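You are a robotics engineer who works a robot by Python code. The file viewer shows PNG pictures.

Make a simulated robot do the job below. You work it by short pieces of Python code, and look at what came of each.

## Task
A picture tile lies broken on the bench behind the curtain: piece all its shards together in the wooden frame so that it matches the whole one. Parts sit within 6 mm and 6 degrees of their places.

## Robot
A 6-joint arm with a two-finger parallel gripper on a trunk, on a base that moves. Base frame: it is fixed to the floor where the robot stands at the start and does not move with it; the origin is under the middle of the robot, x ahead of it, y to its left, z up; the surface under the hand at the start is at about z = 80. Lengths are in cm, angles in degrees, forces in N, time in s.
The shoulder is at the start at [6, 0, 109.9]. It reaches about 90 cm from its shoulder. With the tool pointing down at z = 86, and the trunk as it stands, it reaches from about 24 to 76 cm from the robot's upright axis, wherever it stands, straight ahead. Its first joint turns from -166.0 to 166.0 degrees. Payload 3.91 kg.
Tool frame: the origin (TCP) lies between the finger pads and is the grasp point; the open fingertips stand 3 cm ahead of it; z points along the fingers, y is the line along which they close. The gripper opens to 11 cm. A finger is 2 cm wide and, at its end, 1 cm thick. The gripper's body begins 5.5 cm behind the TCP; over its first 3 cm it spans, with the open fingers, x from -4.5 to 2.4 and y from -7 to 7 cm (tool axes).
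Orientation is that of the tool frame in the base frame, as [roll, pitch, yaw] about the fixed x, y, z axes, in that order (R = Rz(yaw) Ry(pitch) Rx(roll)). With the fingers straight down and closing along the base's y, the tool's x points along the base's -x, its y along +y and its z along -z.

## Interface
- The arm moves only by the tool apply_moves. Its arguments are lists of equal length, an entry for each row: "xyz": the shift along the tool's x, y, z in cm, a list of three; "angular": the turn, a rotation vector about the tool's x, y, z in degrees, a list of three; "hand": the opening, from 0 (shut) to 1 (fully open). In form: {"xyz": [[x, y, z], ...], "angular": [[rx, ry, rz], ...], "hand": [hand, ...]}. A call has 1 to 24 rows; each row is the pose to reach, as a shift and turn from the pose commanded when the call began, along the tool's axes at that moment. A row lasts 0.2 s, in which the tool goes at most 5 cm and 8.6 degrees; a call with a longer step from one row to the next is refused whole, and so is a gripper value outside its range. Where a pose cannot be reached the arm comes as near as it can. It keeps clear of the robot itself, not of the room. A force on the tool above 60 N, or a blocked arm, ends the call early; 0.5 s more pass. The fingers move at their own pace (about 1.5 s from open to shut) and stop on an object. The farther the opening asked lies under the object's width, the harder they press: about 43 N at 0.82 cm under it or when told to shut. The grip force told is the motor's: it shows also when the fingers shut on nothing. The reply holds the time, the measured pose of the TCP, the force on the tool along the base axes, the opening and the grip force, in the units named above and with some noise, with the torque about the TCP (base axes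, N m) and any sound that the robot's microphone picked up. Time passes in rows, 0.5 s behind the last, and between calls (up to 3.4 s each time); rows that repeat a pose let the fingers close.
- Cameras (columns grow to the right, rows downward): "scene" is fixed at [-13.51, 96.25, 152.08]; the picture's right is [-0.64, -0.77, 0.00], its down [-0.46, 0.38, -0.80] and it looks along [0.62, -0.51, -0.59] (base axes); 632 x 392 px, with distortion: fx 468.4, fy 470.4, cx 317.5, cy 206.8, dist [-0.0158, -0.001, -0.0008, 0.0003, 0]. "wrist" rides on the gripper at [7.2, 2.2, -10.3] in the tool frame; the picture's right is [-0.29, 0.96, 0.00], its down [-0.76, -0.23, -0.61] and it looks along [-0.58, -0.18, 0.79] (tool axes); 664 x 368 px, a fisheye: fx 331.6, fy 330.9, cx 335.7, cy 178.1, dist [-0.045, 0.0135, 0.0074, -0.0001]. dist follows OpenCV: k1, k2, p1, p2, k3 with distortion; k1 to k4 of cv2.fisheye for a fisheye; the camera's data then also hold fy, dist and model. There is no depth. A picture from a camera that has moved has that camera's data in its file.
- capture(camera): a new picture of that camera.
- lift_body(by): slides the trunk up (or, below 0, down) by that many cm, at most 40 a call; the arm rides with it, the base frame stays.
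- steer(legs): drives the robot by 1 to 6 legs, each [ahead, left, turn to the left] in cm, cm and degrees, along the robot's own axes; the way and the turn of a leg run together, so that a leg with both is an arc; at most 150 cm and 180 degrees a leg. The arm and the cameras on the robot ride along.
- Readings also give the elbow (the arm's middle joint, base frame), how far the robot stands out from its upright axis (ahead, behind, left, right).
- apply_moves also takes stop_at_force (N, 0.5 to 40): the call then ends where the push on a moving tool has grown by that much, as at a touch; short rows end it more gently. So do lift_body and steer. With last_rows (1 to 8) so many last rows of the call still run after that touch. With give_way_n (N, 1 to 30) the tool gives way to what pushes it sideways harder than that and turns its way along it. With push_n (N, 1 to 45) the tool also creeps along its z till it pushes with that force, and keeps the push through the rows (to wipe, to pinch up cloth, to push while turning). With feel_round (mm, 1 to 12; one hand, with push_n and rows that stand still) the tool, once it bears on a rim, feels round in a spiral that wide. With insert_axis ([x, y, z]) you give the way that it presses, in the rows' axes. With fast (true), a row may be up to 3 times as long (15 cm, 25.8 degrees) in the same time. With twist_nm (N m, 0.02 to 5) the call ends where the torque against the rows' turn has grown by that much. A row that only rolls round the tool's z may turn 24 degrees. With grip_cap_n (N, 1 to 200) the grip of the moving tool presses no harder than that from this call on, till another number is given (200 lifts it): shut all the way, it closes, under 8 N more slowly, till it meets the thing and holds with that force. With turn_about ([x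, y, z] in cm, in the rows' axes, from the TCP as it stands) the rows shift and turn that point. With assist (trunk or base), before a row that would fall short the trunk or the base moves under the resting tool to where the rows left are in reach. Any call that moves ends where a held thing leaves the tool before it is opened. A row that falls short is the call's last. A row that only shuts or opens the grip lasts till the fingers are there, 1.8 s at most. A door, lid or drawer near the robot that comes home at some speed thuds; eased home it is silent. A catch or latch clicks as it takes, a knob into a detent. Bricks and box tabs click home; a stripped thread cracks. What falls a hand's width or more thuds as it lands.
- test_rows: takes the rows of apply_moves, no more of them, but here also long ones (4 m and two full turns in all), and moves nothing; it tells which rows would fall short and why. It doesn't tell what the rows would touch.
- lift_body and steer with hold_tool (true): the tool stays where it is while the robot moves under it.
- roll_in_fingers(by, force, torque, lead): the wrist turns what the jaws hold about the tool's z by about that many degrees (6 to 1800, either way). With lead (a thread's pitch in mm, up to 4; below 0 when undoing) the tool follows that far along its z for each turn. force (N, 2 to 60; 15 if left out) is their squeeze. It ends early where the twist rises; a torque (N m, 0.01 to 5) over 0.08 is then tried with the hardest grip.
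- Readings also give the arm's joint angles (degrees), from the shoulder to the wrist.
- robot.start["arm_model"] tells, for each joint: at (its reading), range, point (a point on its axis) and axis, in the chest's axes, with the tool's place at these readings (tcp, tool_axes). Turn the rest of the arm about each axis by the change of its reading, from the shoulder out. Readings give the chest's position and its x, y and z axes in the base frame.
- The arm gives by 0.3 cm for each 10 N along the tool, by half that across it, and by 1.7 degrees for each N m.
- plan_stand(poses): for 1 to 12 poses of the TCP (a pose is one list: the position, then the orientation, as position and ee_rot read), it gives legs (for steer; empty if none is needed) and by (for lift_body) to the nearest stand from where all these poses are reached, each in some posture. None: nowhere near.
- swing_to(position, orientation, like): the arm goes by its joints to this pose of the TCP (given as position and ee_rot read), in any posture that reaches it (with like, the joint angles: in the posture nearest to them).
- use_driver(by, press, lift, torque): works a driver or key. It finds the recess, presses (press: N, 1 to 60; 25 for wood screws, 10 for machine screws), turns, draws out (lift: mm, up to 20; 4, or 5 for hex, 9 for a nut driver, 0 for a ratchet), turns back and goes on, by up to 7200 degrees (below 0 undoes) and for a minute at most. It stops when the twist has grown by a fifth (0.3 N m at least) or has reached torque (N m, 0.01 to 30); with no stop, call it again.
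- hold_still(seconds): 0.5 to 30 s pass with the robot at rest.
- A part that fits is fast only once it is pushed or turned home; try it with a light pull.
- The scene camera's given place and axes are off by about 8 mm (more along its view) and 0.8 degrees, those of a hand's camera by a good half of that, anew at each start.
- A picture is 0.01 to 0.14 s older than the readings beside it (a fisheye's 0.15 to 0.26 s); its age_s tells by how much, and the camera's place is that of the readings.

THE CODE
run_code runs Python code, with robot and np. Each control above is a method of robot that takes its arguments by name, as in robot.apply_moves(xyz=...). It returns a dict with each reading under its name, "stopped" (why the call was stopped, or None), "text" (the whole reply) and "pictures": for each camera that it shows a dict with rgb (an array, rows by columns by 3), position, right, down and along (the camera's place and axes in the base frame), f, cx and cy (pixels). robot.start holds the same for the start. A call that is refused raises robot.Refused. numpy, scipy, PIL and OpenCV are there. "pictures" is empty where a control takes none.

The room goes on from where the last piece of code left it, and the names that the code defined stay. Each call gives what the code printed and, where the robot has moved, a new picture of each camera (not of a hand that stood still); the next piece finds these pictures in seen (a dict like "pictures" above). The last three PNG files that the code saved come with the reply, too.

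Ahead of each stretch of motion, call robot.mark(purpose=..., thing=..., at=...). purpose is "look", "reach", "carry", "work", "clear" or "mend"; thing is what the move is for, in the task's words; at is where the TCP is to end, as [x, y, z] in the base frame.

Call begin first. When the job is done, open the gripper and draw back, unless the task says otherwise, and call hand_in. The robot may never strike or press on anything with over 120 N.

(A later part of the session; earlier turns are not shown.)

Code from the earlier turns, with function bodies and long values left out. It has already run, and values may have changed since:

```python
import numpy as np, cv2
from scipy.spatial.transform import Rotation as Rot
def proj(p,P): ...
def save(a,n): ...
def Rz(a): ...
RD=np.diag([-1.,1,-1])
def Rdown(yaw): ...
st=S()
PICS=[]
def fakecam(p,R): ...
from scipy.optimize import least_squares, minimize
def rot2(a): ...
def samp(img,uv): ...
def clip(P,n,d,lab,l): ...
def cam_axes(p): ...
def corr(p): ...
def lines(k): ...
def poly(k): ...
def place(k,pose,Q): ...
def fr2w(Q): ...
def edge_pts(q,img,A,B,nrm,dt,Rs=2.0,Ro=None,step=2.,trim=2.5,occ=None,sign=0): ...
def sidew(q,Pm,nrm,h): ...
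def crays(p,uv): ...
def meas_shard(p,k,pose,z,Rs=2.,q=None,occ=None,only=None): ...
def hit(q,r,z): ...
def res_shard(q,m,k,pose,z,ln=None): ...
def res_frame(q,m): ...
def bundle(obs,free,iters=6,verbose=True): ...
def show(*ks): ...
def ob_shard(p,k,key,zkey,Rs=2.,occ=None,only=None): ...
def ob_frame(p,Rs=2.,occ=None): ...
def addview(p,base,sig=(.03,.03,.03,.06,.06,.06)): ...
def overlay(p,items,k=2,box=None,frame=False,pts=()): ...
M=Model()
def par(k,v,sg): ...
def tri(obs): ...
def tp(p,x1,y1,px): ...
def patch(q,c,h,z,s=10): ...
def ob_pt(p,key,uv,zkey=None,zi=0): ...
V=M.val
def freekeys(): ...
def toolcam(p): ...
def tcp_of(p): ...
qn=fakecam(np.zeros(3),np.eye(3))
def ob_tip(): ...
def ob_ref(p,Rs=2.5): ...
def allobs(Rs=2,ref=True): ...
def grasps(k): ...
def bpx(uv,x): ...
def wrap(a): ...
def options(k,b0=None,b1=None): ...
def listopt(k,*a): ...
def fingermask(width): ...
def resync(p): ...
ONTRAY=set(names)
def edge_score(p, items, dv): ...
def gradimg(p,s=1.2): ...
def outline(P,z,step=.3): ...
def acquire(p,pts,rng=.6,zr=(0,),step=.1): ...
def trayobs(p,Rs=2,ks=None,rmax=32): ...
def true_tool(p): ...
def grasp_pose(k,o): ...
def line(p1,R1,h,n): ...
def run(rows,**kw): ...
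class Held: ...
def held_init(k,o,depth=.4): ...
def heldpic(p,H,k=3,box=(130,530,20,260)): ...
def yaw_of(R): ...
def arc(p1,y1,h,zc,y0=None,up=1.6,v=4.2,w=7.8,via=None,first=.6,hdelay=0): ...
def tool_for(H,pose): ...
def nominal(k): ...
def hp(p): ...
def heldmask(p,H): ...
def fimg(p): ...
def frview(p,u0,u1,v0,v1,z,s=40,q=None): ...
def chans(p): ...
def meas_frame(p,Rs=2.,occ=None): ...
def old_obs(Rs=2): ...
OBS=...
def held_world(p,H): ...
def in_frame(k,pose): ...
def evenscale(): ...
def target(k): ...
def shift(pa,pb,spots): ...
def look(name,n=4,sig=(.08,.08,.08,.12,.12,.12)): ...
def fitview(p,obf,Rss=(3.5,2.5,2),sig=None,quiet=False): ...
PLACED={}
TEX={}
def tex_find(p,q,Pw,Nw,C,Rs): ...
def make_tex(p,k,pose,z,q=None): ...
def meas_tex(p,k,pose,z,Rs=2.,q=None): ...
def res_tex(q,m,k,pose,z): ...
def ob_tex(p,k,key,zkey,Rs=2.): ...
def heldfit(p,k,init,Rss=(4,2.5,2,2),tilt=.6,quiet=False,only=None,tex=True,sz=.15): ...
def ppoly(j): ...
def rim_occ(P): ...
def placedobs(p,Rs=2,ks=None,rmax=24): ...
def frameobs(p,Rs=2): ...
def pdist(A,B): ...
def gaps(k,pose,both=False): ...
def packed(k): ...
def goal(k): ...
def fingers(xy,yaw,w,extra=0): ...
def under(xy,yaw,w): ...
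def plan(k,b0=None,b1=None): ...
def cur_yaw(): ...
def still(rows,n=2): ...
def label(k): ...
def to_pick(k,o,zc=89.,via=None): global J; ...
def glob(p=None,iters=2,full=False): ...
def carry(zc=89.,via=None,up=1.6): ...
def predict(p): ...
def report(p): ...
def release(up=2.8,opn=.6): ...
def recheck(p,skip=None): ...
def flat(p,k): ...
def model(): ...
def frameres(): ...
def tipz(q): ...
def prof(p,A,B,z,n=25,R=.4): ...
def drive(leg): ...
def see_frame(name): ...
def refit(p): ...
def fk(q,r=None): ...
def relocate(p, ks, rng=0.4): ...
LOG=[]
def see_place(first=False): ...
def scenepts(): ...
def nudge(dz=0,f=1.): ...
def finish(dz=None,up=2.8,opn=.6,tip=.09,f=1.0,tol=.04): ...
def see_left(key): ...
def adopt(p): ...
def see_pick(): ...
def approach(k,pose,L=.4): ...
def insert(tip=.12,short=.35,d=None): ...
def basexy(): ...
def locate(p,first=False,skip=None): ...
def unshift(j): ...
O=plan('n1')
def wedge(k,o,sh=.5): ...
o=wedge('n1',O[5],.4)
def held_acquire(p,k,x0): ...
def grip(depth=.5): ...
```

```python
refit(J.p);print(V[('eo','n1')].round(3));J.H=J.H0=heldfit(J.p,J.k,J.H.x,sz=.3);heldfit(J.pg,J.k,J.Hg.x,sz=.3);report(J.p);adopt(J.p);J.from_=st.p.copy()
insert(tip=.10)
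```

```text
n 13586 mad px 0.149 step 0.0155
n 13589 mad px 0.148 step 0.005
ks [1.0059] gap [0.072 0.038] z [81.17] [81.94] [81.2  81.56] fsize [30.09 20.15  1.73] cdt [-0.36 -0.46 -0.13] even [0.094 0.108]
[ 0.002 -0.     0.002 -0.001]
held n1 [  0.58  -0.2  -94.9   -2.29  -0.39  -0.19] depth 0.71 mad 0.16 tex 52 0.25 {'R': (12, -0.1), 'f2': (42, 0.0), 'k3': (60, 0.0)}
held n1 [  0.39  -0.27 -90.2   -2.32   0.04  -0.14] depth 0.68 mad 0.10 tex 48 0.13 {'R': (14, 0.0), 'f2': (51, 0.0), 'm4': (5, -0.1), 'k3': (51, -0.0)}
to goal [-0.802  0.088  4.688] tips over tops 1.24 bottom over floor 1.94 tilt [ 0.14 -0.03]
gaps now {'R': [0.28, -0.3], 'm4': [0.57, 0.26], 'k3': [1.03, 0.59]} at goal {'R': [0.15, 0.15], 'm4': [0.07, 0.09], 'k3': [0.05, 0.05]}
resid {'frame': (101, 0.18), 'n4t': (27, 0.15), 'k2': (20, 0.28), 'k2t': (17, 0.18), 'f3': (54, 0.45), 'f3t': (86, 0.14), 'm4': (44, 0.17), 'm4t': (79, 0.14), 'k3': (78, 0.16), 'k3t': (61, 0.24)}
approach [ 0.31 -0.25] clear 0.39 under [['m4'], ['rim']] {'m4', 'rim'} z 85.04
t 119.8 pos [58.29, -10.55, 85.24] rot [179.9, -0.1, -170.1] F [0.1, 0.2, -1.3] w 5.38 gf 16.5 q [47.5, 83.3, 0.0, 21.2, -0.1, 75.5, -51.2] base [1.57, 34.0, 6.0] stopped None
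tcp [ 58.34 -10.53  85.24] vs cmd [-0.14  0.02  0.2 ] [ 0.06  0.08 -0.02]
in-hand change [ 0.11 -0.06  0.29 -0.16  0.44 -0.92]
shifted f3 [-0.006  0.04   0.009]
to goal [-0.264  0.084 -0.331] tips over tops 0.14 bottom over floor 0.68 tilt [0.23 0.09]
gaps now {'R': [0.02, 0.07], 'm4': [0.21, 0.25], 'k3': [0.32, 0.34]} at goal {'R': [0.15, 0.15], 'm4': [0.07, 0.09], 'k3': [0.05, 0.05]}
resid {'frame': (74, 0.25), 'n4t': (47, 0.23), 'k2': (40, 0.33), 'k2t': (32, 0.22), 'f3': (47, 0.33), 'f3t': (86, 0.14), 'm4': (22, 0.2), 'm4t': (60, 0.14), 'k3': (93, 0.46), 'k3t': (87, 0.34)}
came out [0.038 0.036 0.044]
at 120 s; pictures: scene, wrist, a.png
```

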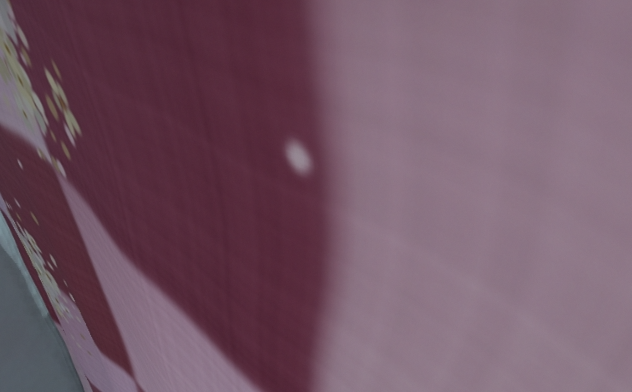

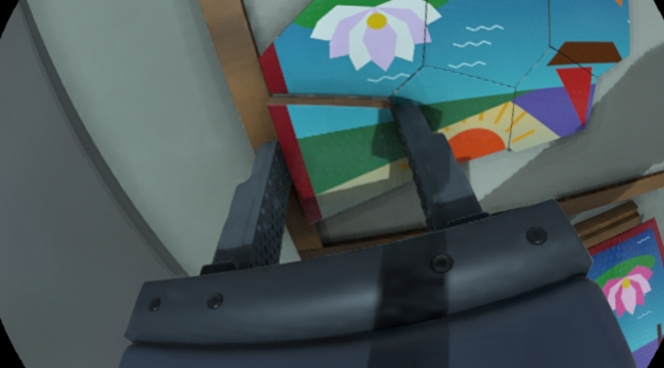

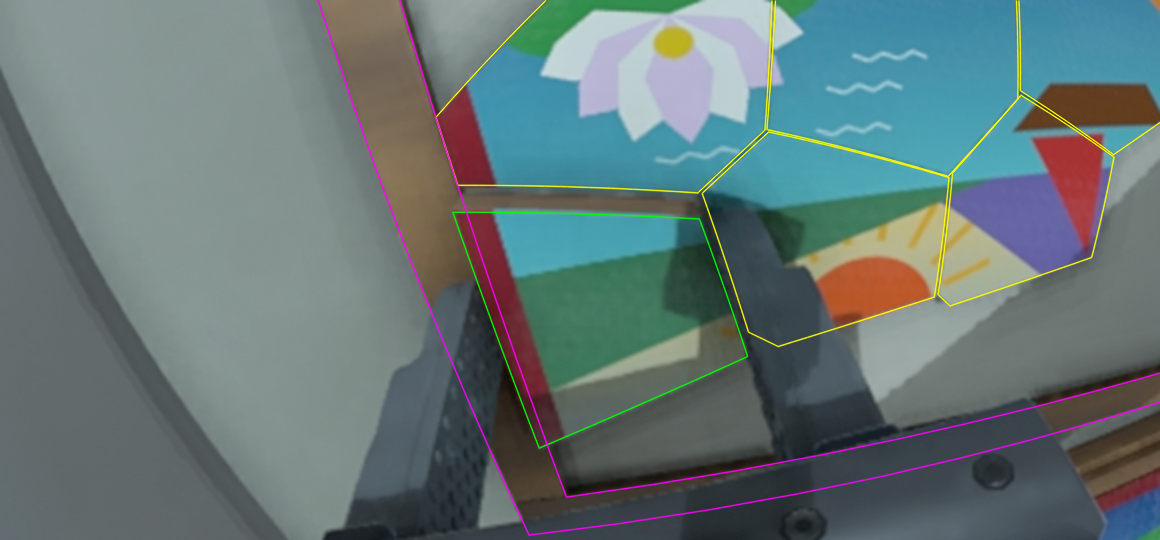

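```python
def grip_depth(p,k):
    predict_from=p['cmd'];q0=corr(dict(p,name='x'));qc=corr(qn);A=predict_from[1]@cam_axes(qc)
    V[('view',p['name'])][:]=np.r_[predict_from[0]+predict_from[1]@qc['position']-q0['position'],np.degrees(Rot.from_matrix(A@cam_axes(q0).T).as_rotvec())]
    ks=[j for j in sorted(ONTRAY) if j!=k and np.linalg.norm(V[('tray',j)][:2]-p['P'][:2])<24]
    if not ks: return None
    acquire(p,np.concatenate([outline(place(j,V[('tray',j)],poly(j)),V['zt'][0]) for j in ks]),.3,(-.15,0,.15),.075)
    ob=fitview(p,lambda Rs:trayobs(p,Rs,ks=ks,rmax=30),sig=(.2,.2,.15,.1,.1,.2),quiet=True)
    P_,R_=true_tool(p);A=Rdown(yaw_of(R_))@R_.T;tl=np.degrees(Rot.from_matrix(Rz(-yaw_of(R_))@A@Rz(yaw_of(R_))).as_rotvec())[:2]
    sd=M.sd[('view',p['name'])];print('depth by the tray %.2f +- %.2f'%(V['zt'][0]-P_[2]+3,sd[2]),'lean',tl.round(2),'n',sum(len(o['m']['w']) for o in ob));return V['zt'][0]-P_[2],tl,sd[2]
z,tl,sd=grip_depth(J.pg,'n1')
def heldfit(p,k,init,Rss=(4,2.5,2,2),tilt=.6,quiet=False,only=None,tex=True,sz=.15,pri=None):
    qc=corr(dict(fakecam(np.zeros(3),RD),name='x',base=-1));x=np.array(init,float);x0=x.copy();ln=lines(k);t0=np.zeros(2)
    if pri is not None: x0[3]=pri[0];t0=np.array(pri[1]);sz=pri[2];tilt=.25
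    p=dict(p,dt=p.get('dt0',p['dt']))
    def cam(x):
        Rt=Rot.from_rotvec(np.radians([x[4],x[5],0])).as_matrix();c=np.r_[x[:2],x[3]];q=dict(qc)
        q['position']=c+Rt.T@(qc['position']-c);q['right'],q['down'],q['along']=(Rt.T@cam_axes(qc)).T;return q
    for Rs in Rss:
        m=meas_shard(p,k,x[:3],x[3],Rs,q=cam(x),only=only);mt=meas_tex(p,k,x[:3],x[3],Rs,q=cam(x)) if tex else None
        def fn(x):
            q=cam(x);r=np.r_[res_shard(q,m,k,x[:3],x[3],ln),res_tex(q,mt,k,x[:3],x[3]) if mt else []]
            return np.r_[np.sign(r)*.4*np.sqrt(np.log1p((r/.4)**2)),.8*(x[3]-x0[3])/sz,.8*(x[4:]-t0)/tilt]
        s=least_squares(fn,x);x=s.x
    n=len(m['e']);r=s.fun[:n];rt=s.fun[n:-3]
    if not quiet: print('held',k,x.round(2),'depth %.2f'%(x[3]+3),'mad %.2f'%(1.48*np.median(abs(r))),'tex',len(rt),'%.2f'%(1.48*np.median(abs(rt)) if len(rt) else 0),{M.lab[k][e]:(int((m['e']==e).sum()),round(float(np.median(r[m['e']==e])),1)) for e in np.unique(m['e'])})
    H=Held();H.x=x;H.k=k;H.cam=cam(x);H.m=m;return H
J.pri=(z,tl,.02)
heldfit(J.pg,'n1',J.Hg.x,pri=J.pri);pov=[p for p in PICS if p['name'].startswith('n1over')]
Ha=heldfit(pov[0],'n1',J.H0.x,pri=J.pri);Hb=heldfit(pov[1],'n1',Ha.x,pri=J.pri)
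shift(pov[0],pov[1],((290,112,10),(300,135,9),(322,190,9)))
save(np.vstack([heldpic(pov[0],Ha,4,(220,460,70,240)),heldpic(pov[1],Hb,4,(220,460,70,240))]),'a.png')
```

```text
depth by the tray 0.59 +- 0.05 lean [ 0.04 -0.24] n 194
held n1 [  0.43  -0.29 -90.19  -2.39   0.05  -0.48] depth 0.61 mad 0.12 tex 48 0.14 {'R': (14, 0.1), 'f2': (52, 0.1), 'm4': (5, -0.1), 'k3': (50, 0.1)}
held n1 [  0.63  -0.22 -94.67  -2.39  -0.02  -0.57] depth 0.61 mad 0.24 tex 52 0.26 {'R': (12, -0.0), 'f2': (42, 0.2), 'k3': (59, 0.1)}
held n1 [  0.63  -0.22 -94.77  -2.39   0.    -0.53] depth 0.61 mad 0.24 tex 53 0.25 {'R': (13, -0.0), 'f2': (44, 0.2), 'k3': (59, 0.1)}
(290, 112) [0.04 0.17 1.  ]
(300, 135) [0.02 0.03 1.01]
(322, 190) [ 0.05 -0.09  1.07]
at 120 s; pictures: a.png
```

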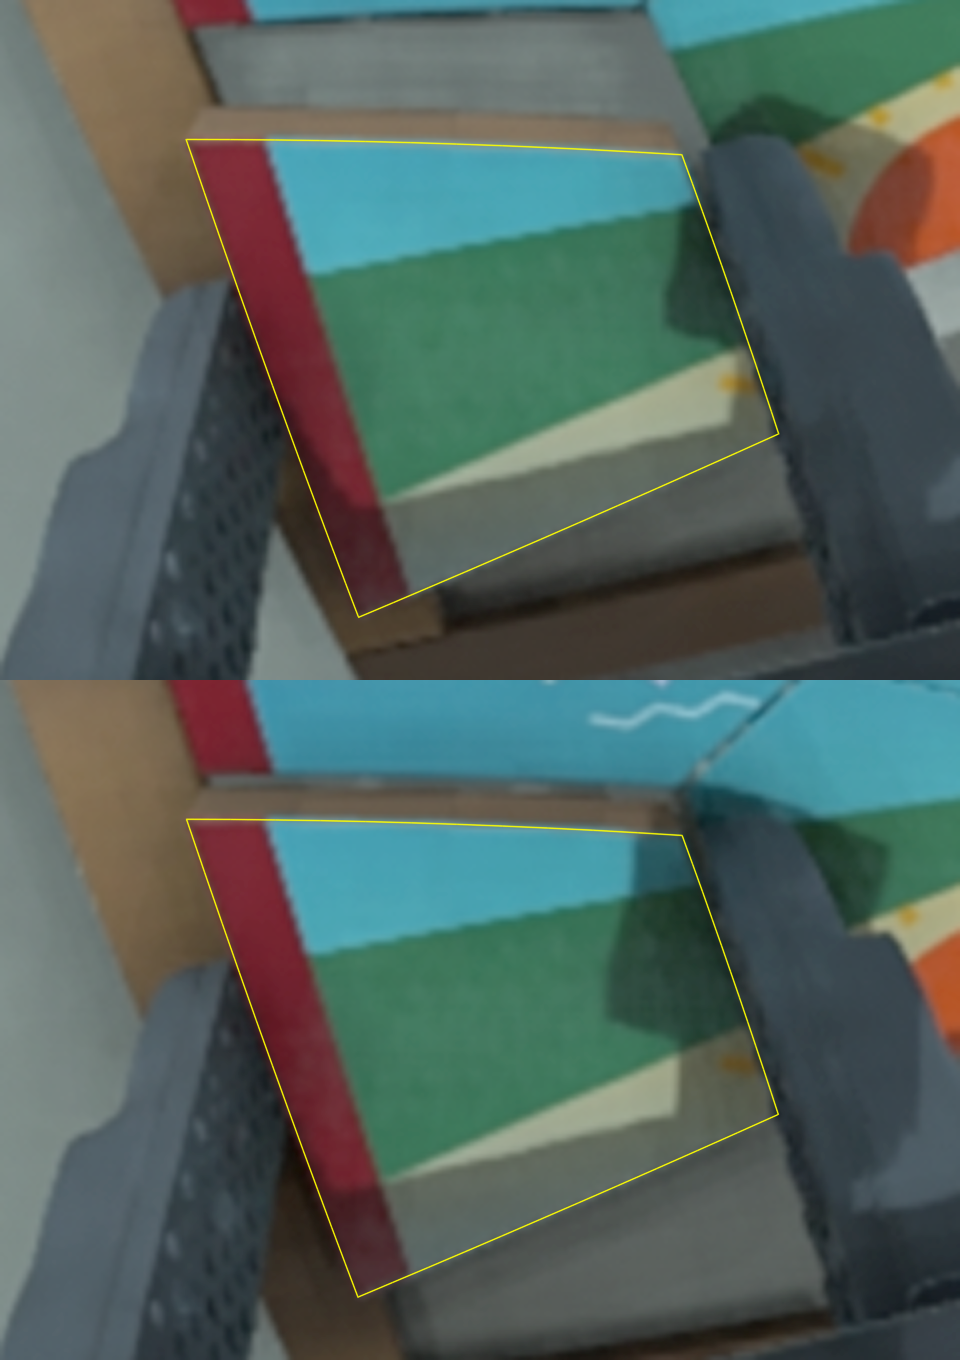

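```python
def see_place(first=False):
    k=J.k;exp=st.p.copy();p=look(k+'over')
    x0=J.H.x
    if first:
        xa=held_acquire(p,k,x0) if J.o['al']>3 else x0
        J.H=J.H0=heldfit(p,k,xa,Rss=(5,3.5,2.5,2),pri=J.pri);print('since the grip',(J.H.x-J.Hg.x).round(2))
    else:
        H=heldfit(p,k,x0,Rss=(3,2),quiet=True,pri=(x0[3],x0[4:],.02));d=H.x-J.H0.x
        if np.hypot(*d[:2])>.04 or abs(d[2])>.4 or abs(d[3])>.08: print('in-hand change',d.round(2));J.H=J.H0=H
    heldmask(p,J.H);J.p=p
    locate(p,first);J.ob=OBS[p['name']]
    report(p);adopt(p)
    if not first: print('came out',(st.p-exp).round(3));LOG.append((k,J.from_,exp,st.p.copy(),basexy()))
    J.from_=st.p.copy()
def grip(depth=.5):
    k=J.k;a,y=grasp_pose(k,J.o);R=Rz(wrap(y-st.yt))@st.R;zg=V['zt'][0]-depth+3;J.depth=depth;z0=st.p[2]
    rows=[(np.r_[a,z],R,st.h) for z in(z0-.6,zg+.9,zg+.2,zg,zg)]+[(np.r_[a,zg],R,0)]
    r=run(rows,grip_cap_n=18)
    print('width',r['gripper_width'],'expected %.2f'%J.o['w'])
    if r['stopped'] is not None or abs(r['gripper_width']-J.o['w'])>.45: return False
    p=look(k+'grip');J.pg=p;x0=np.array(held_init(k,J.o,depth-.05));gd=grip_depth(p,k)
    wk=1/.06**2;z=x0[3];tl=np.zeros(2);sz=.06
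    if gd is not None and abs(gd[0]-z)<.25: w2=1/(gd[2]**2+.02**2);z=(z*wk+gd[0]*w2)/(wk+w2);sz=(wk+w2)**-.5;tl=gd[1]
    x0[3]=z;J.H=heldfit(p,k,held_acquire(p,k,x0),Rss=(4,2.5,2),pri=(z,tl,sz));J.Hg=J.H;J.pri=(J.H.x[3],J.H.x[4:].copy(),.03)
    d=J.H.x-x0;print('from plan',d.round(2))
    ok=J.H.x[3]+3>.25 and abs(d[2])<7 and np.abs(d[4:]).max()<2.5
    if not ok: save(heldpic(p,J.H),'a.png')
    return ok
J.H=J.H0=Hb;report(J.p)
nudge(dz=-.03)
```

```text
to goal [-0.198  0.063 -0.171] tips over tops 0.14 bottom over floor 0.75 tilt [0.23 0.09]
gaps now {'R': [0.06, 0.08], 'm4': [0.18, 0.21], 'k3': [0.25, 0.26]} at goal {'R': [0.15, 0.15], 'm4': [0.07, 0.09], 'k3': [0.05, 0.05]}
resid {'frame': (74, 0.25), 'n4t': (47, 0.23), 'k2': (40, 0.33), 'k2t': (32, 0.22), 'f3': (47, 0.33), 'f3t': (86, 0.14), 'm4': (22, 0.2), 'm4t': (60, 0.14), 'k3': (93, 0.46), 'k3t': (87, 0.34)}
nudge [-0.198  0.063 -0.171]
t 120.8 pos [58.09, -10.42, 85.18] rot [179.9, -0.1, -170.1] F [-0.1, 0.3, -0.5] w 5.38 gf 16.2 q [47.5, 82.7, 0.0, 22.6, -0.1, 74.7, -51.3] base [1.57, 34.0, 6.0] stopped None
tcp [ 58.06 -10.37  85.15] vs cmd [-0.26  0.08  0.09] [0.05 0.08 0.13]
to goal [ 0.022 -0.02  -0.15 ] tips over tops 0.06 bottom over floor 0.67 tilt [0.28 0.13]
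gaps now {'R': [0.17, 0.18], 'm4': [0.04, 0.07], 'k3': [0.02, 0.03]} at goal {'R': [0.15, 0.15], 'm4': [0.07, 0.09], 'k3': [0.05, 0.05]}
resid {'frame': (72, 0.23), 'n4t': (48, 0.26), 'k2': (41, 0.29), 'k2t': (35, 0.26), 'f3': (48, 0.29), 'f3t': (86, 0.14), 'm4': (21, 0.17), 'm4t': (57, 0.15), 'k3': (40, 0.32), 'k3t': (88, 0.17)}
came out [-0.021  0.017 -0.054]
at 121 s; pictures: scene, wrist, a.png
```

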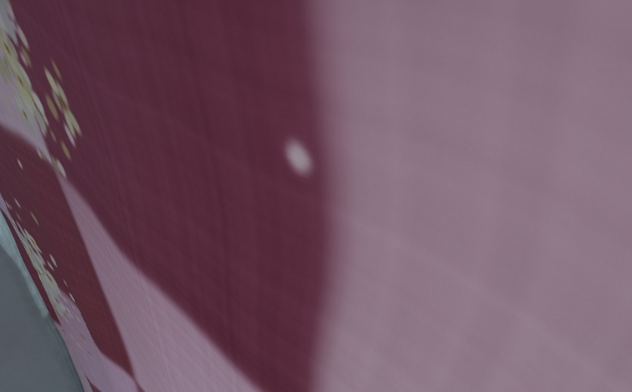

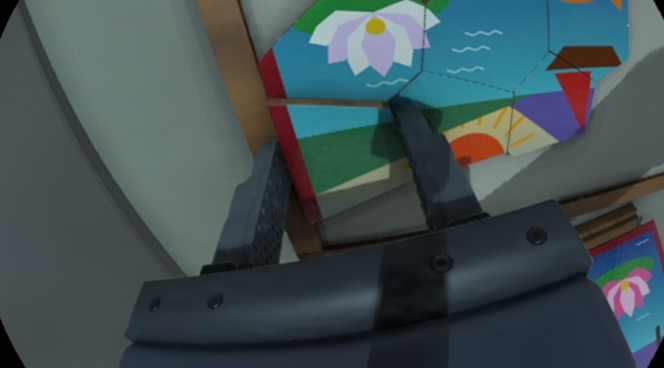

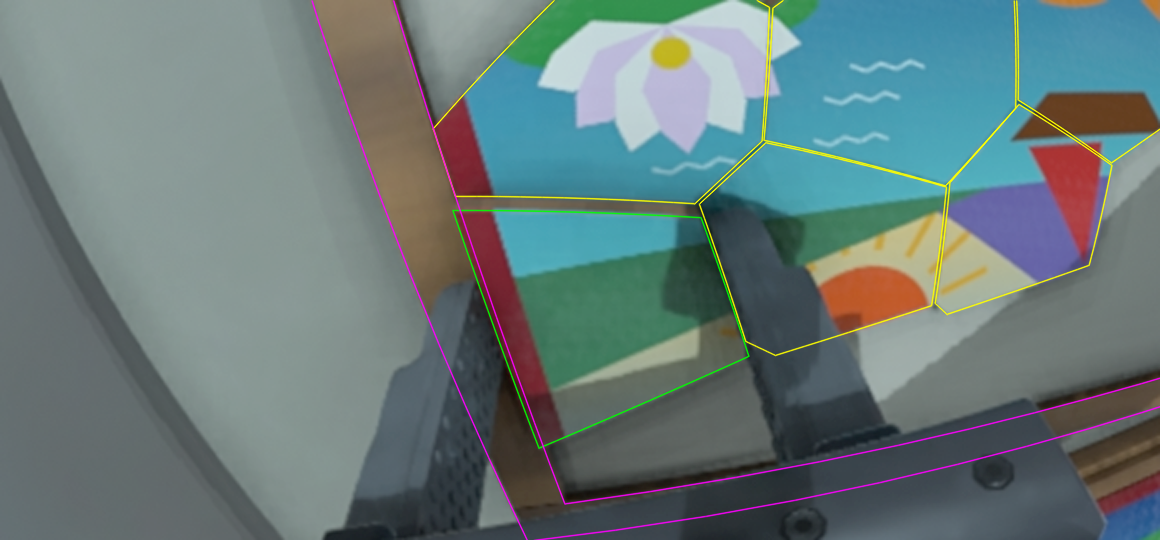

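```python
finish(dz=0)
O=plan('n5')
```

```text
last step [0. 0. 0.] dz 0.00 {'m4', 'rim'}
t 122.6 pos [58.21, -10.4, 88.08] rot [179.9, -0.1, -170.1] F [0.7, -0.4, 0.5] w 5.98 gf 0.1 q [47.5, 80.1, 0.0, 22.8, -0.1, 77.1, -51.3] base [1.57, 34.0, 6.0] stopped None
tcp [ 58.18 -10.35  88.09] vs cmd [-0.12  0.09  0.3 ] [0.06 0.1  0.09]
from release [ 0.053  0.034 -0.122] gaps {'R': [0.2, 0.21], 'm4': [0.03, 0.04], 'k3': [0.07, 0.07]} off place [0.03 0.11 0.03]
flat? n1 height 0.24 lean [-1.3  2.9] n 99 mad 0.19
resid {'frame': (122, 0.17), 'n4t': (44, 0.16), 'k2': (32, 0.27), 'k2t': (31, 0.24), 'f3': (52, 0.34), 'f3t': (86, 0.18), 'm4': (15, 0.27), 'm4t': (64, 0.14), 'k3': (26, 0.83), 'k3t': (76, 0.16), 'n1': (44, 0.91), 'n1t': (53, 0.24)}
0 m3 cost 0.20 w 6.9 off -0.0 al 1 yaw 15 -> -170 q6 -3 -> 130 r 37.2 52.6 turn 5+185 clear 4.5 [[], []]
1 m3 cost 0.20 w 6.9 off -0.0 al 1 yaw -165 -> 10 q6 177 -> -50 r 37.2 52.6 turn 175+175 clear 4.5 [[], []]
2 m1 cost 0.21 w 6.9 off -0.0 al 1 yaw -164 -> 11 q6 176 -> -51 r 37.2 52.6 turn 174+175 clear 4.5 [[], []]
3 m1 cost 0.21 w 6.9 off -0.0 al 1 yaw 16 -> -169 q6 -4 -> 129 r 37.2 52.6 turn 6+185 clear 4.5 [[], []]
4 n4 cost 0.29 w 7.4 off 0.3 al 0 yaw 57 -> -128 q6 -46 -> 88 r 37.3 52.2 turn 47+185 clear 2.3 [['n4'], ['rim']]
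5 n4 cost 0.29 w 7.4 off 0.3 al 0 yaw -123 -> 52 q6 134 -> -92 r 37.3 52.2 turn 133+175 clear 2.3 [['rim'], ['n4']]
6 B cost 0.80 w 6.0 off 0.8 al 0 yaw -80 -> 95 q6 93 -> -136 r 36.8 53.5 turn 89+175 clear 1.8 [['rim'], ['n4', 'k2']]
7 B cost 0.80 w 6.0 off 0.8 al 0 yaw 100 -> -85 q6 -87 -> 44 r 36.8 53.5 turn 91+185 clear 1.8 [['n4', 'k2'], ['rim']]
approach (array([-0.38637033, -0.10352762]), np.float64(0.3450028064776518))
at 123 s; pictures: scene, wrist, a.png, b.png
```

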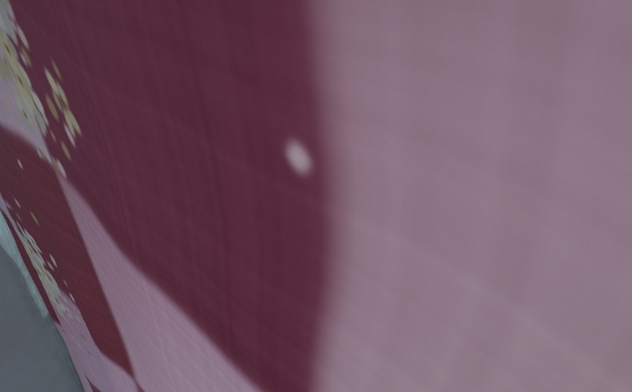

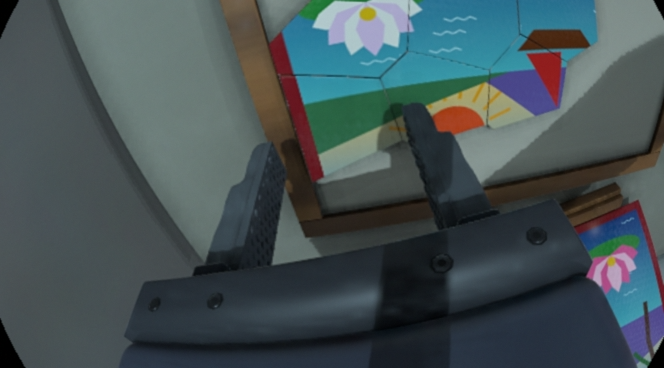

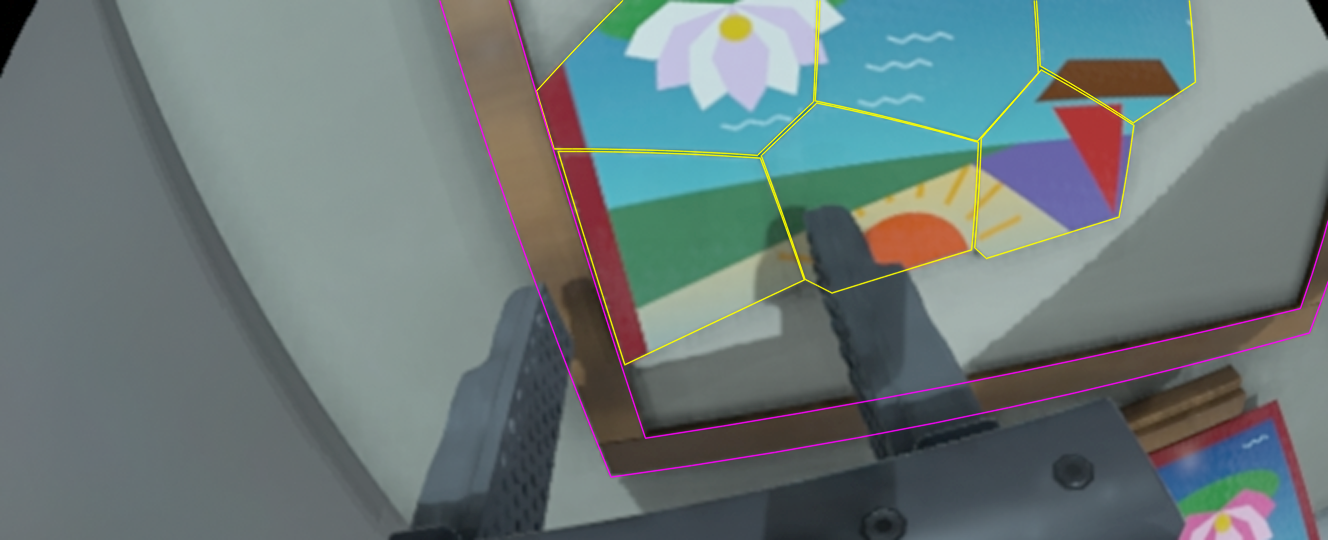

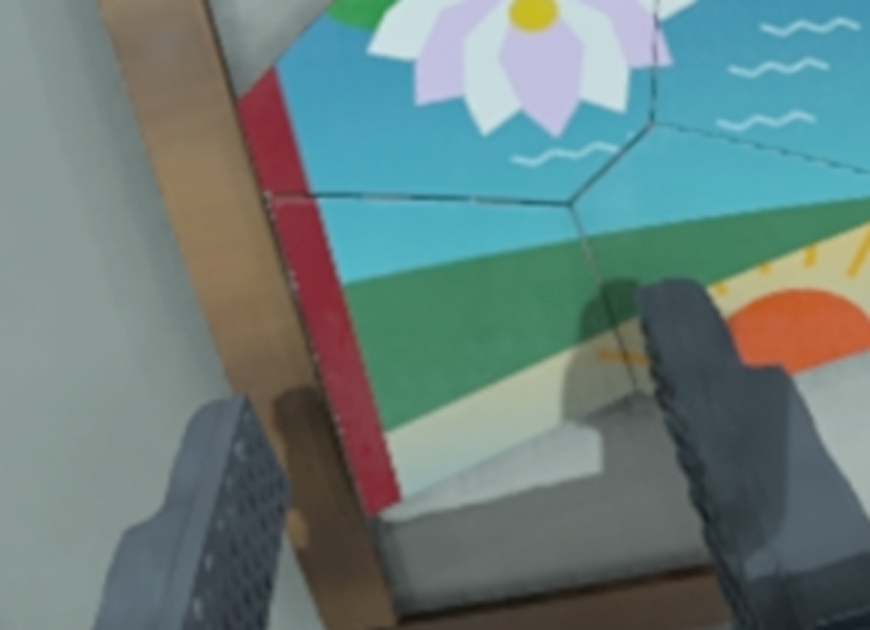

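```python
to_pick('n5',O[3])
```

```text
t 127.0 pos [43.61, 41.94, 86.02] rot [-179.9, 0.1, -163.9] F [0.3, -0.4, 0.5] w 7.96 gf 0.1 q [-5.9, 45.1, 0.0, 106.9, -0.2, 27.7, -4.0] base [1.57, 34.0, 6.0] stopped None
tcp [43.65 41.94 86.02] vs cmd [-0.32  0.07 -0.18] [-0.09 -0.13  0.12]
shard moved in model [-0.002  0.001 -0.105] edgels 87 view [-0.07  0.21  0.03  0.08  0.1  -0.05] resid {'m3': 0.34, 'm5': 0.38, 'n2': 0.06, 'n3': 0.2, 'n5': 0.2}
to go [ 0.35 -0.06] -0.23 z 86.0
at 127 s; pictures: scene, wrist, a.png
```

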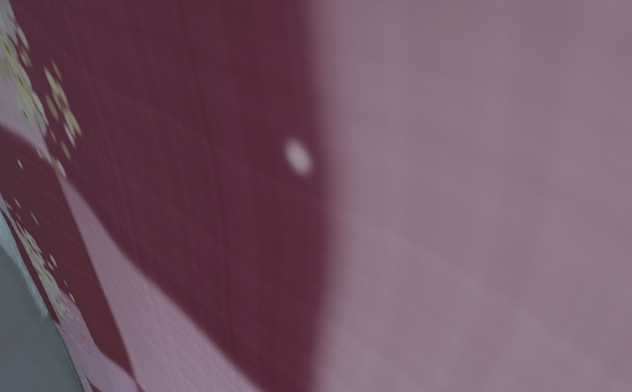

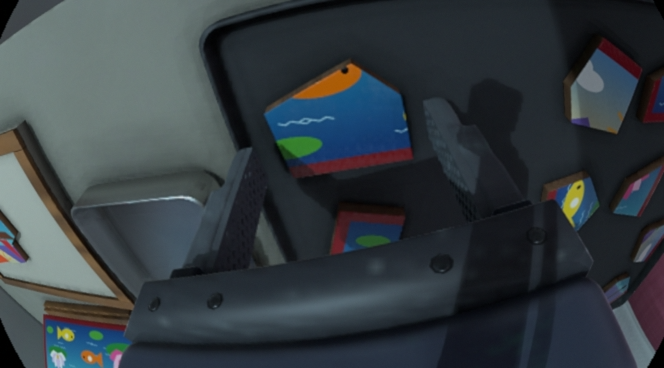

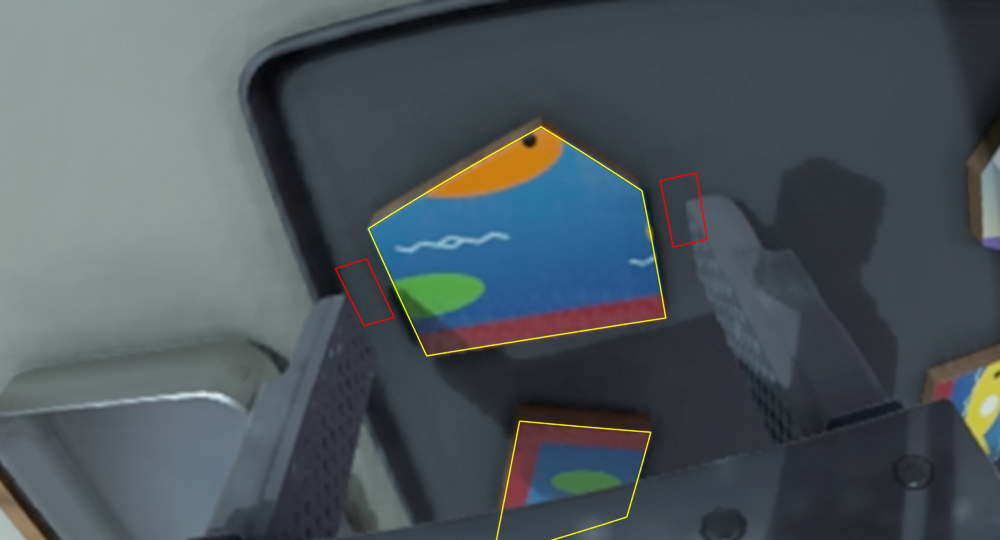

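```python
st.h=(J.o['w']+.72)/11
if grip(.5): carry()
```

```text
t 128.9 pos [44.13, 41.89, 83.88] rot [-179.8, 0.0, -164.5] F [-1.0, 0.0, 2.4] w 6.81 gf 16.1 q [-5.7, 49.0, 0.0, 105.6, -0.4, 25.4, -3.5] base [1.57, 34.0, 6.0] stopped None
width 6.81 expected 6.88
tcp [44.17 41.86 83.84] vs cmd [ 0.2  -0.01  0.17] [-0.15 -0.03 -0.2 ]
depth by the tray 0.45 +- 0.04 lean [ 0.1  -0.07] n 156
held n5 [ 0.03 -0.08 85.23 -2.55  0.09 -0.13] depth 0.45 mad 0.13 tex 81 0.18 {'B': (50, 0.2), 'm3': (1, -0.2), 'n4': (29, -0.0), 'k2': (53, -0.0), 'm1': (4, -0.1)}
from plan [ 0.   -0.01  0.76 -0.    0.09 -0.13]
t 136.0 pos [47.52, 0.39, 86.44] rot [-180.0, 0.1, 9.9] F [0.6, 0.0, -0.1] w 6.81 gf 15.7 q [46.5, 58.1, 0.0, 73.8, 0.0, 48.0, 129.7] base [1.57, 34.0, 6.0] stopped None
tcp [47.5   0.39 86.45] vs cmd [0.06 0.14 0.21] [-0.01  0.01  0.07]
held n5 [ 0.05 -0.09 85.4  -2.57  0.04 -0.08] depth 0.43 mad 0.21 tex 79 0.19 {'B': (65, -0.1), 'm3': (4, -0.6), 'n4': (28, -0.6), 'k2': (49, -0.1), 'm1': (9, -0.0)}
since the grip [ 0.01 -0.01  0.17 -0.02 -0.05  0.04]
to goal [ 0.33   0.138 -0.449] tips over tops 1.44 bottom over floor 1.86 tilt [-0.07  0.09]
gaps now {'B': [-0.25, -0.2], 'n4': [0.25, 0.3], 'k2': [0.37, 0.45]} at goal {'B': [0.12, 0.11], 'n4': [0.1, 0.12], 'k2': [0.03, 0.07]}
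resid {'frame': (230, 0.31), 'n4': (46, 0.97), 'n4t': (14, 0.23), 'k2': (88, 0.27), 'k2t': (58, 0.15), 'k3': (62, 0.46), 'k3t': (51, 0.42)}
at 136 s; pictures: scene, wrist, a.png
```

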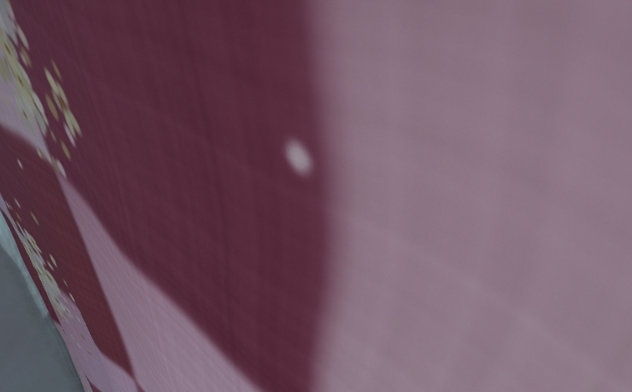

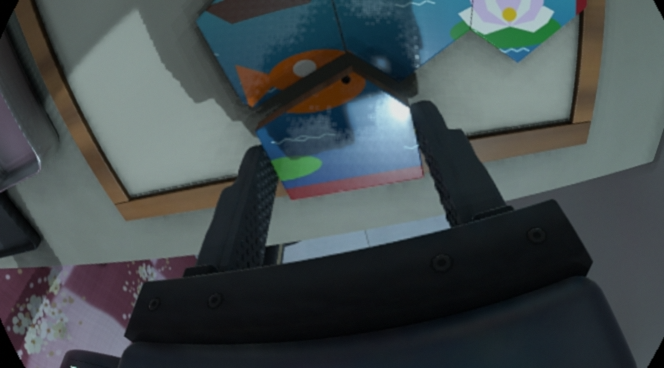

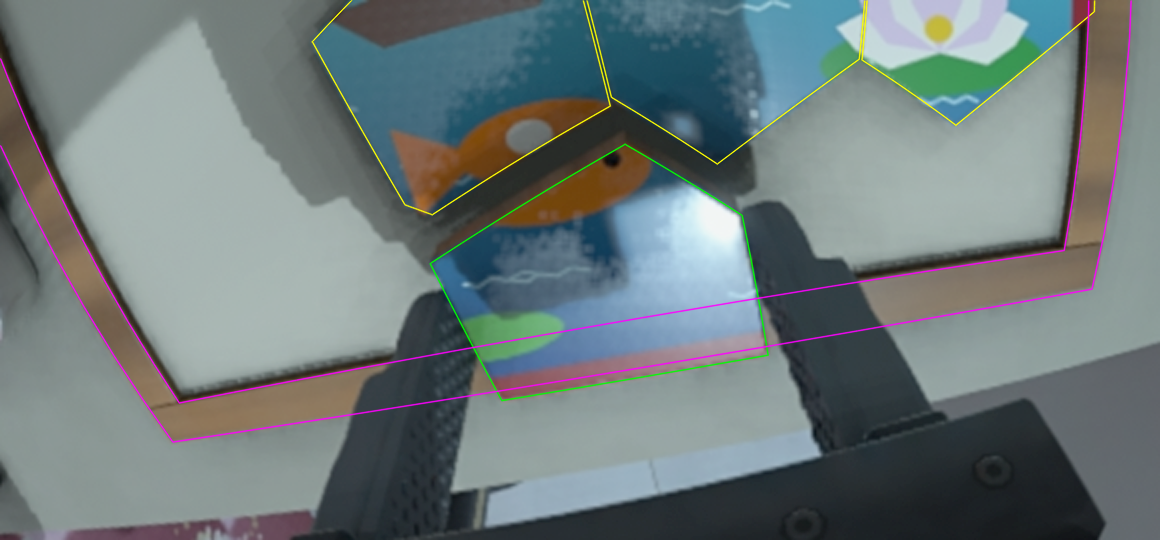

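```python
insert(tip=.19)
```

```text
approach [-0.4  -0.02] clear 0.40 under [[], []] set() z 85.13
t 137.6 pos [47.65, 0.36, 85.27] rot [-179.9, 0.1, 9.4] F [0.1, 0.1, -0.9] w 6.81 gf 16.3 q [46.3, 59.7, 0.0, 73.3, 0.0, 47.0, 130.3] base [1.57, 34.0, 6.0] stopped None
tcp [47.67  0.4  85.19] vs cmd [-0.05  0.14  0.07] [0.1  0.06 0.04]
shifted k3 [-0.069 -0.009 -0.26 ]
to goal [0.185 0.055 0.196] tips over tops 0.16 bottom over floor 0.58 tilt [0.   0.13]
gaps now {'B': [-0.06, -0.09], 'n4': [0.21, 0.23], 'k2': [0.23, 0.25]} at goal {'B': [0.12, 0.11], 'n4': [0.1, 0.12], 'k2': [0.03, 0.07]}
resid {'frame': (259, 0.16), 'n4': (35, 0.56), 'n4t': (26, 1.02), 'k2': (70, 0.15), 'k2t': (63, 0.17), 'k3': (64, 0.14), 'k3t': (57, 0.09)}
came out [-0.044 -0.051 -0.033]
at 138 s; pictures: scene, wrist, a.png
```

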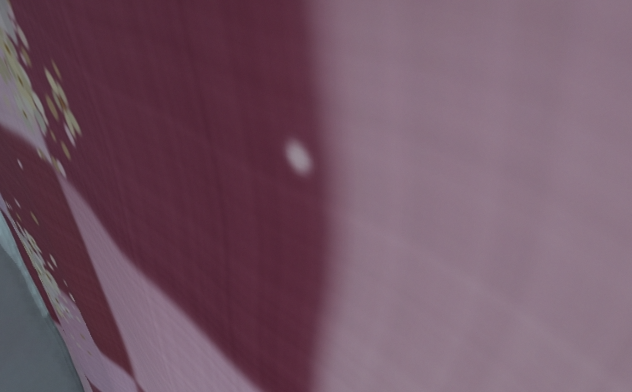

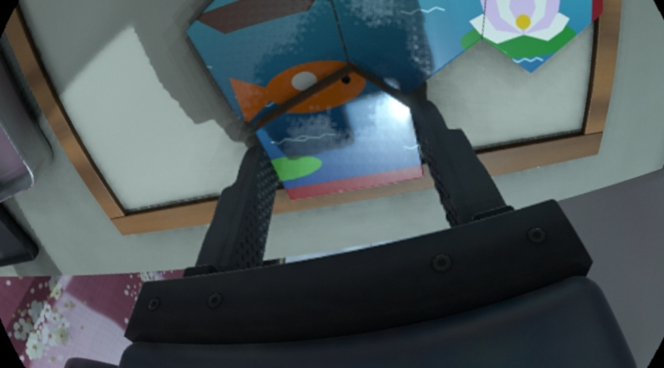

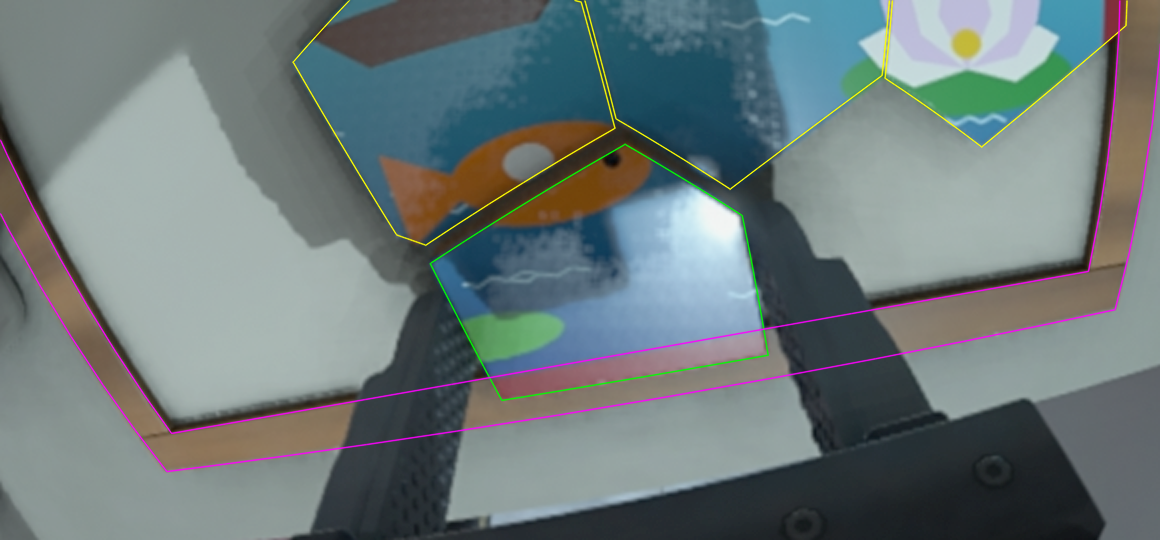

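```python
finish()
if 'n5' in PLACED: O=plan('m3')
```

```text
last step [0.185 0.055 0.   ] dz -0.48 set()
t 138.7 pos [47.97, 0.55, 84.72] rot [-179.9, 0.1, 9.4] F [-0.9, -0.3, -0.1] w 6.81 gf 15.4 q [46.0, 60.4, 0.0, 72.9, 0.0, 46.6, 130.6] base [1.57, 34.0, 6.0] stopped None
t 140.8 pos [47.94, 0.4, 87.61] rot [-179.9, 0.1, 9.4] F [-0.7, -0.1, 0.1] w 7.42 gf 0.0 q [46.1, 57.2, 0.0, 73.2, 0.0, 49.6, 130.5] base [1.57, 34.0, 6.0] stopped None
tcp [47.99  0.43 87.58] vs cmd [0.13 0.17 0.17] [0.01 0.04 0.  ]
shifted k2 [0.039 0.023 0.181]
from release [ 0.039  0.142 -0.188] gaps {'B': [0.19, 0.14], 'n4': [0.16, 0.17], 'k2': [0.02, -0.0]} off place [ 0.05  0.07 -0.44]
flat? n5 height -0.05 lean [0.2 1. ] n 141 mad 0.22
resid {'frame': (242, 0.16), 'n4': (35, 0.56), 'n4t': (20, 0.84), 'k2': (54, 0.22), 'k2t': (58, 0.13), 'k3': (55, 0.16), 'k3t': (53, 0.09), 'n5': (61, 0.26), 'n5t': (78, 0.24)}
0 B cost 0.06 w 6.2 off 0.0 al 0 yaw 194 -> 95 q6 -163 -> -140 r 50.5 57.8 turn 365+99 clear 1.3 [['rim'], ['n4', 'k3']]
1 B cost 0.06 w 6.2 off 0.0 al 0 yaw 14 -> -85 q6 17 -> 40 r 50.5 57.8 turn 185+99 clear 1.3 [['n4', 'k3'], ['rim']]
2 m5 cost 0.14 w 6.3 off 0.0 al 0 yaw -71 -> -171 q6 102 -> 126 r 50.3 57.4 turn 99+99 clear 2.9 [[], ['n5']]
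3 m5 cost 0.14 w 6.3 off 0.0 al 0 yaw 109 -> 9 q6 -78 -> -54 r 50.3 57.4 turn 279+99 clear 2.9 [['n5'], []]
4 n5 cost 0.16 w 6.3 off -0.0 al 0 yaw 109 -> 10 q6 -78 -> -55 r 50.3 57.5 turn 280+99 clear 2.9 [['n5'], []]
5 n5 cost 0.16 w 6.3 off -0.0 al 0 yaw -71 -> -170 q6 102 -> 125 r 50.3 57.5 turn 100+99 clear 2.9 [[], ['n5']]
6 k3 cost 0.62 w 7.0 off 0.6 al 0 yaw -21 -> -121 q6 53 -> 76 r 49.7 57.0 turn 149+99 clear 1.6 [['k3'], ['n5', 'rim']]
7 k3 cost 0.62 w 7.0 off 0.6 al 0 yaw 159 -> 59 q6 -127 -> -104 r 49.7 57.0 turn 329+99 clear 1.6 [['n5', 'rim'], ['k3']]
approach (array([-0.34641016, -0.2       ]), np.float64(0.25032393339043324))
at 141 s; pictures: scene, wrist, a.png, b.png
```

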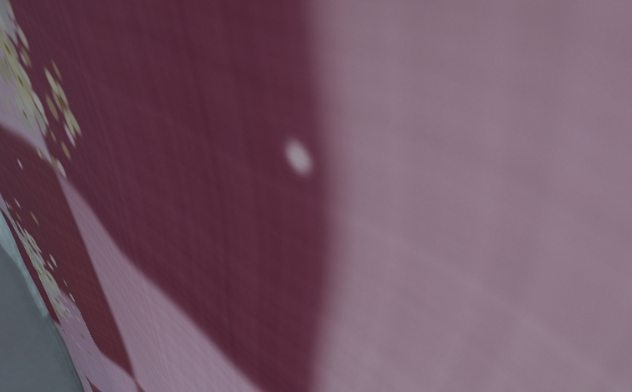

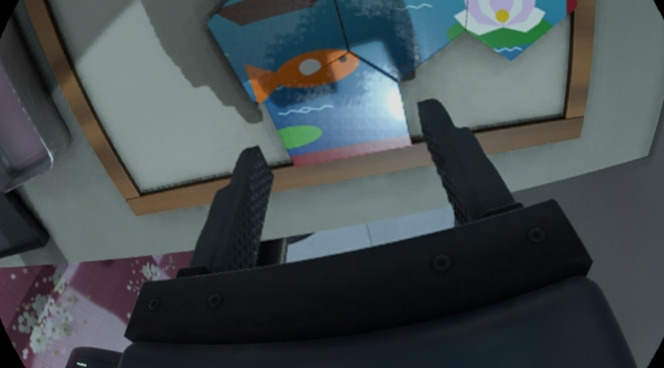

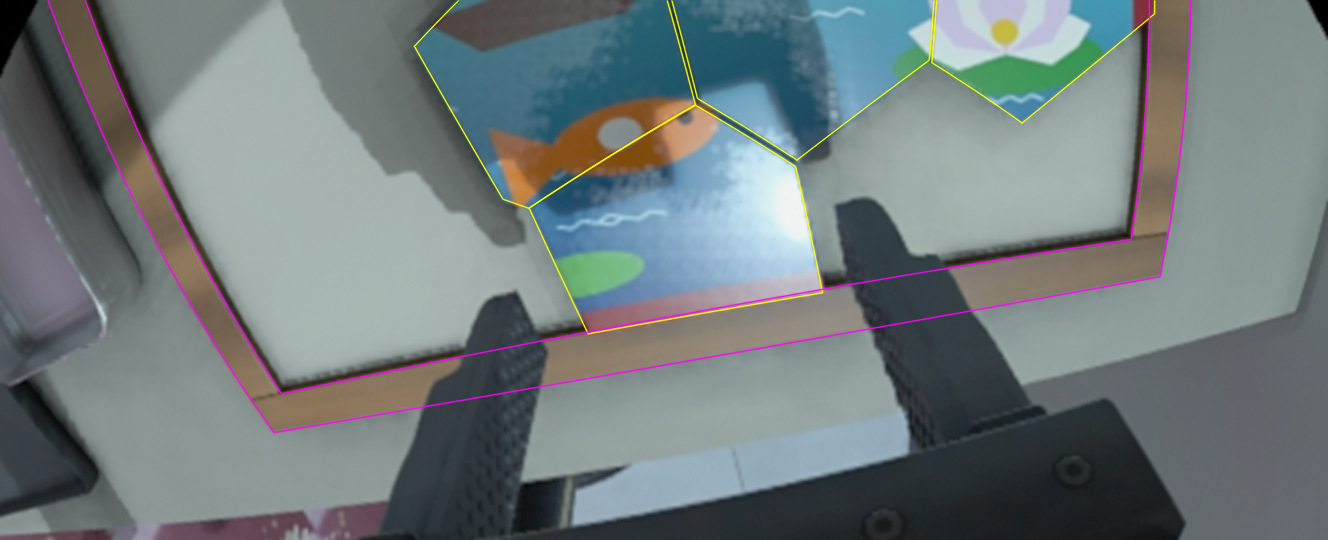

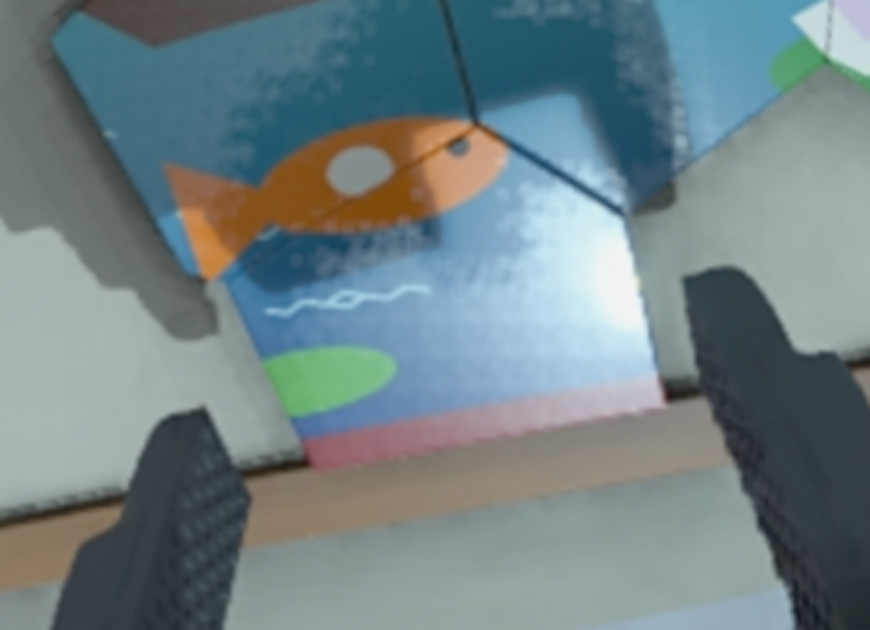

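```python
to_pick('m3',O[5])
```

```text
t 145.6 pos [50.81, 60.11, 86.35] rot [179.9, 0.3, 109.2] F [0.2, -0.2, -0.5] w 7.42 gf 0.1 q [-24.8, 56.1, 0.0, 78.8, -0.4, 45.0, 101.9] base [1.57, 34.0, 6.0] stopped None
tcp [50.89 60.21 86.32] vs cmd [-0.    0.2   0.12] [-0.26 -0.19  0.08]
shard moved in model [ 0.004  0.001 -0.003] edgels 108 view [-0.18 -0.14 -0.1   0.02 -0.15 -0.14] resid {'f2': 0.14, 'f4': 0.16, 'k4': 0.11, 'm3': 0.14, 'n2': 0.15, 'n3': 0.44}
to go [0.12 0.05] -0.07 z 86.16
at 146 s; pictures: scene, wrist, a.png
```

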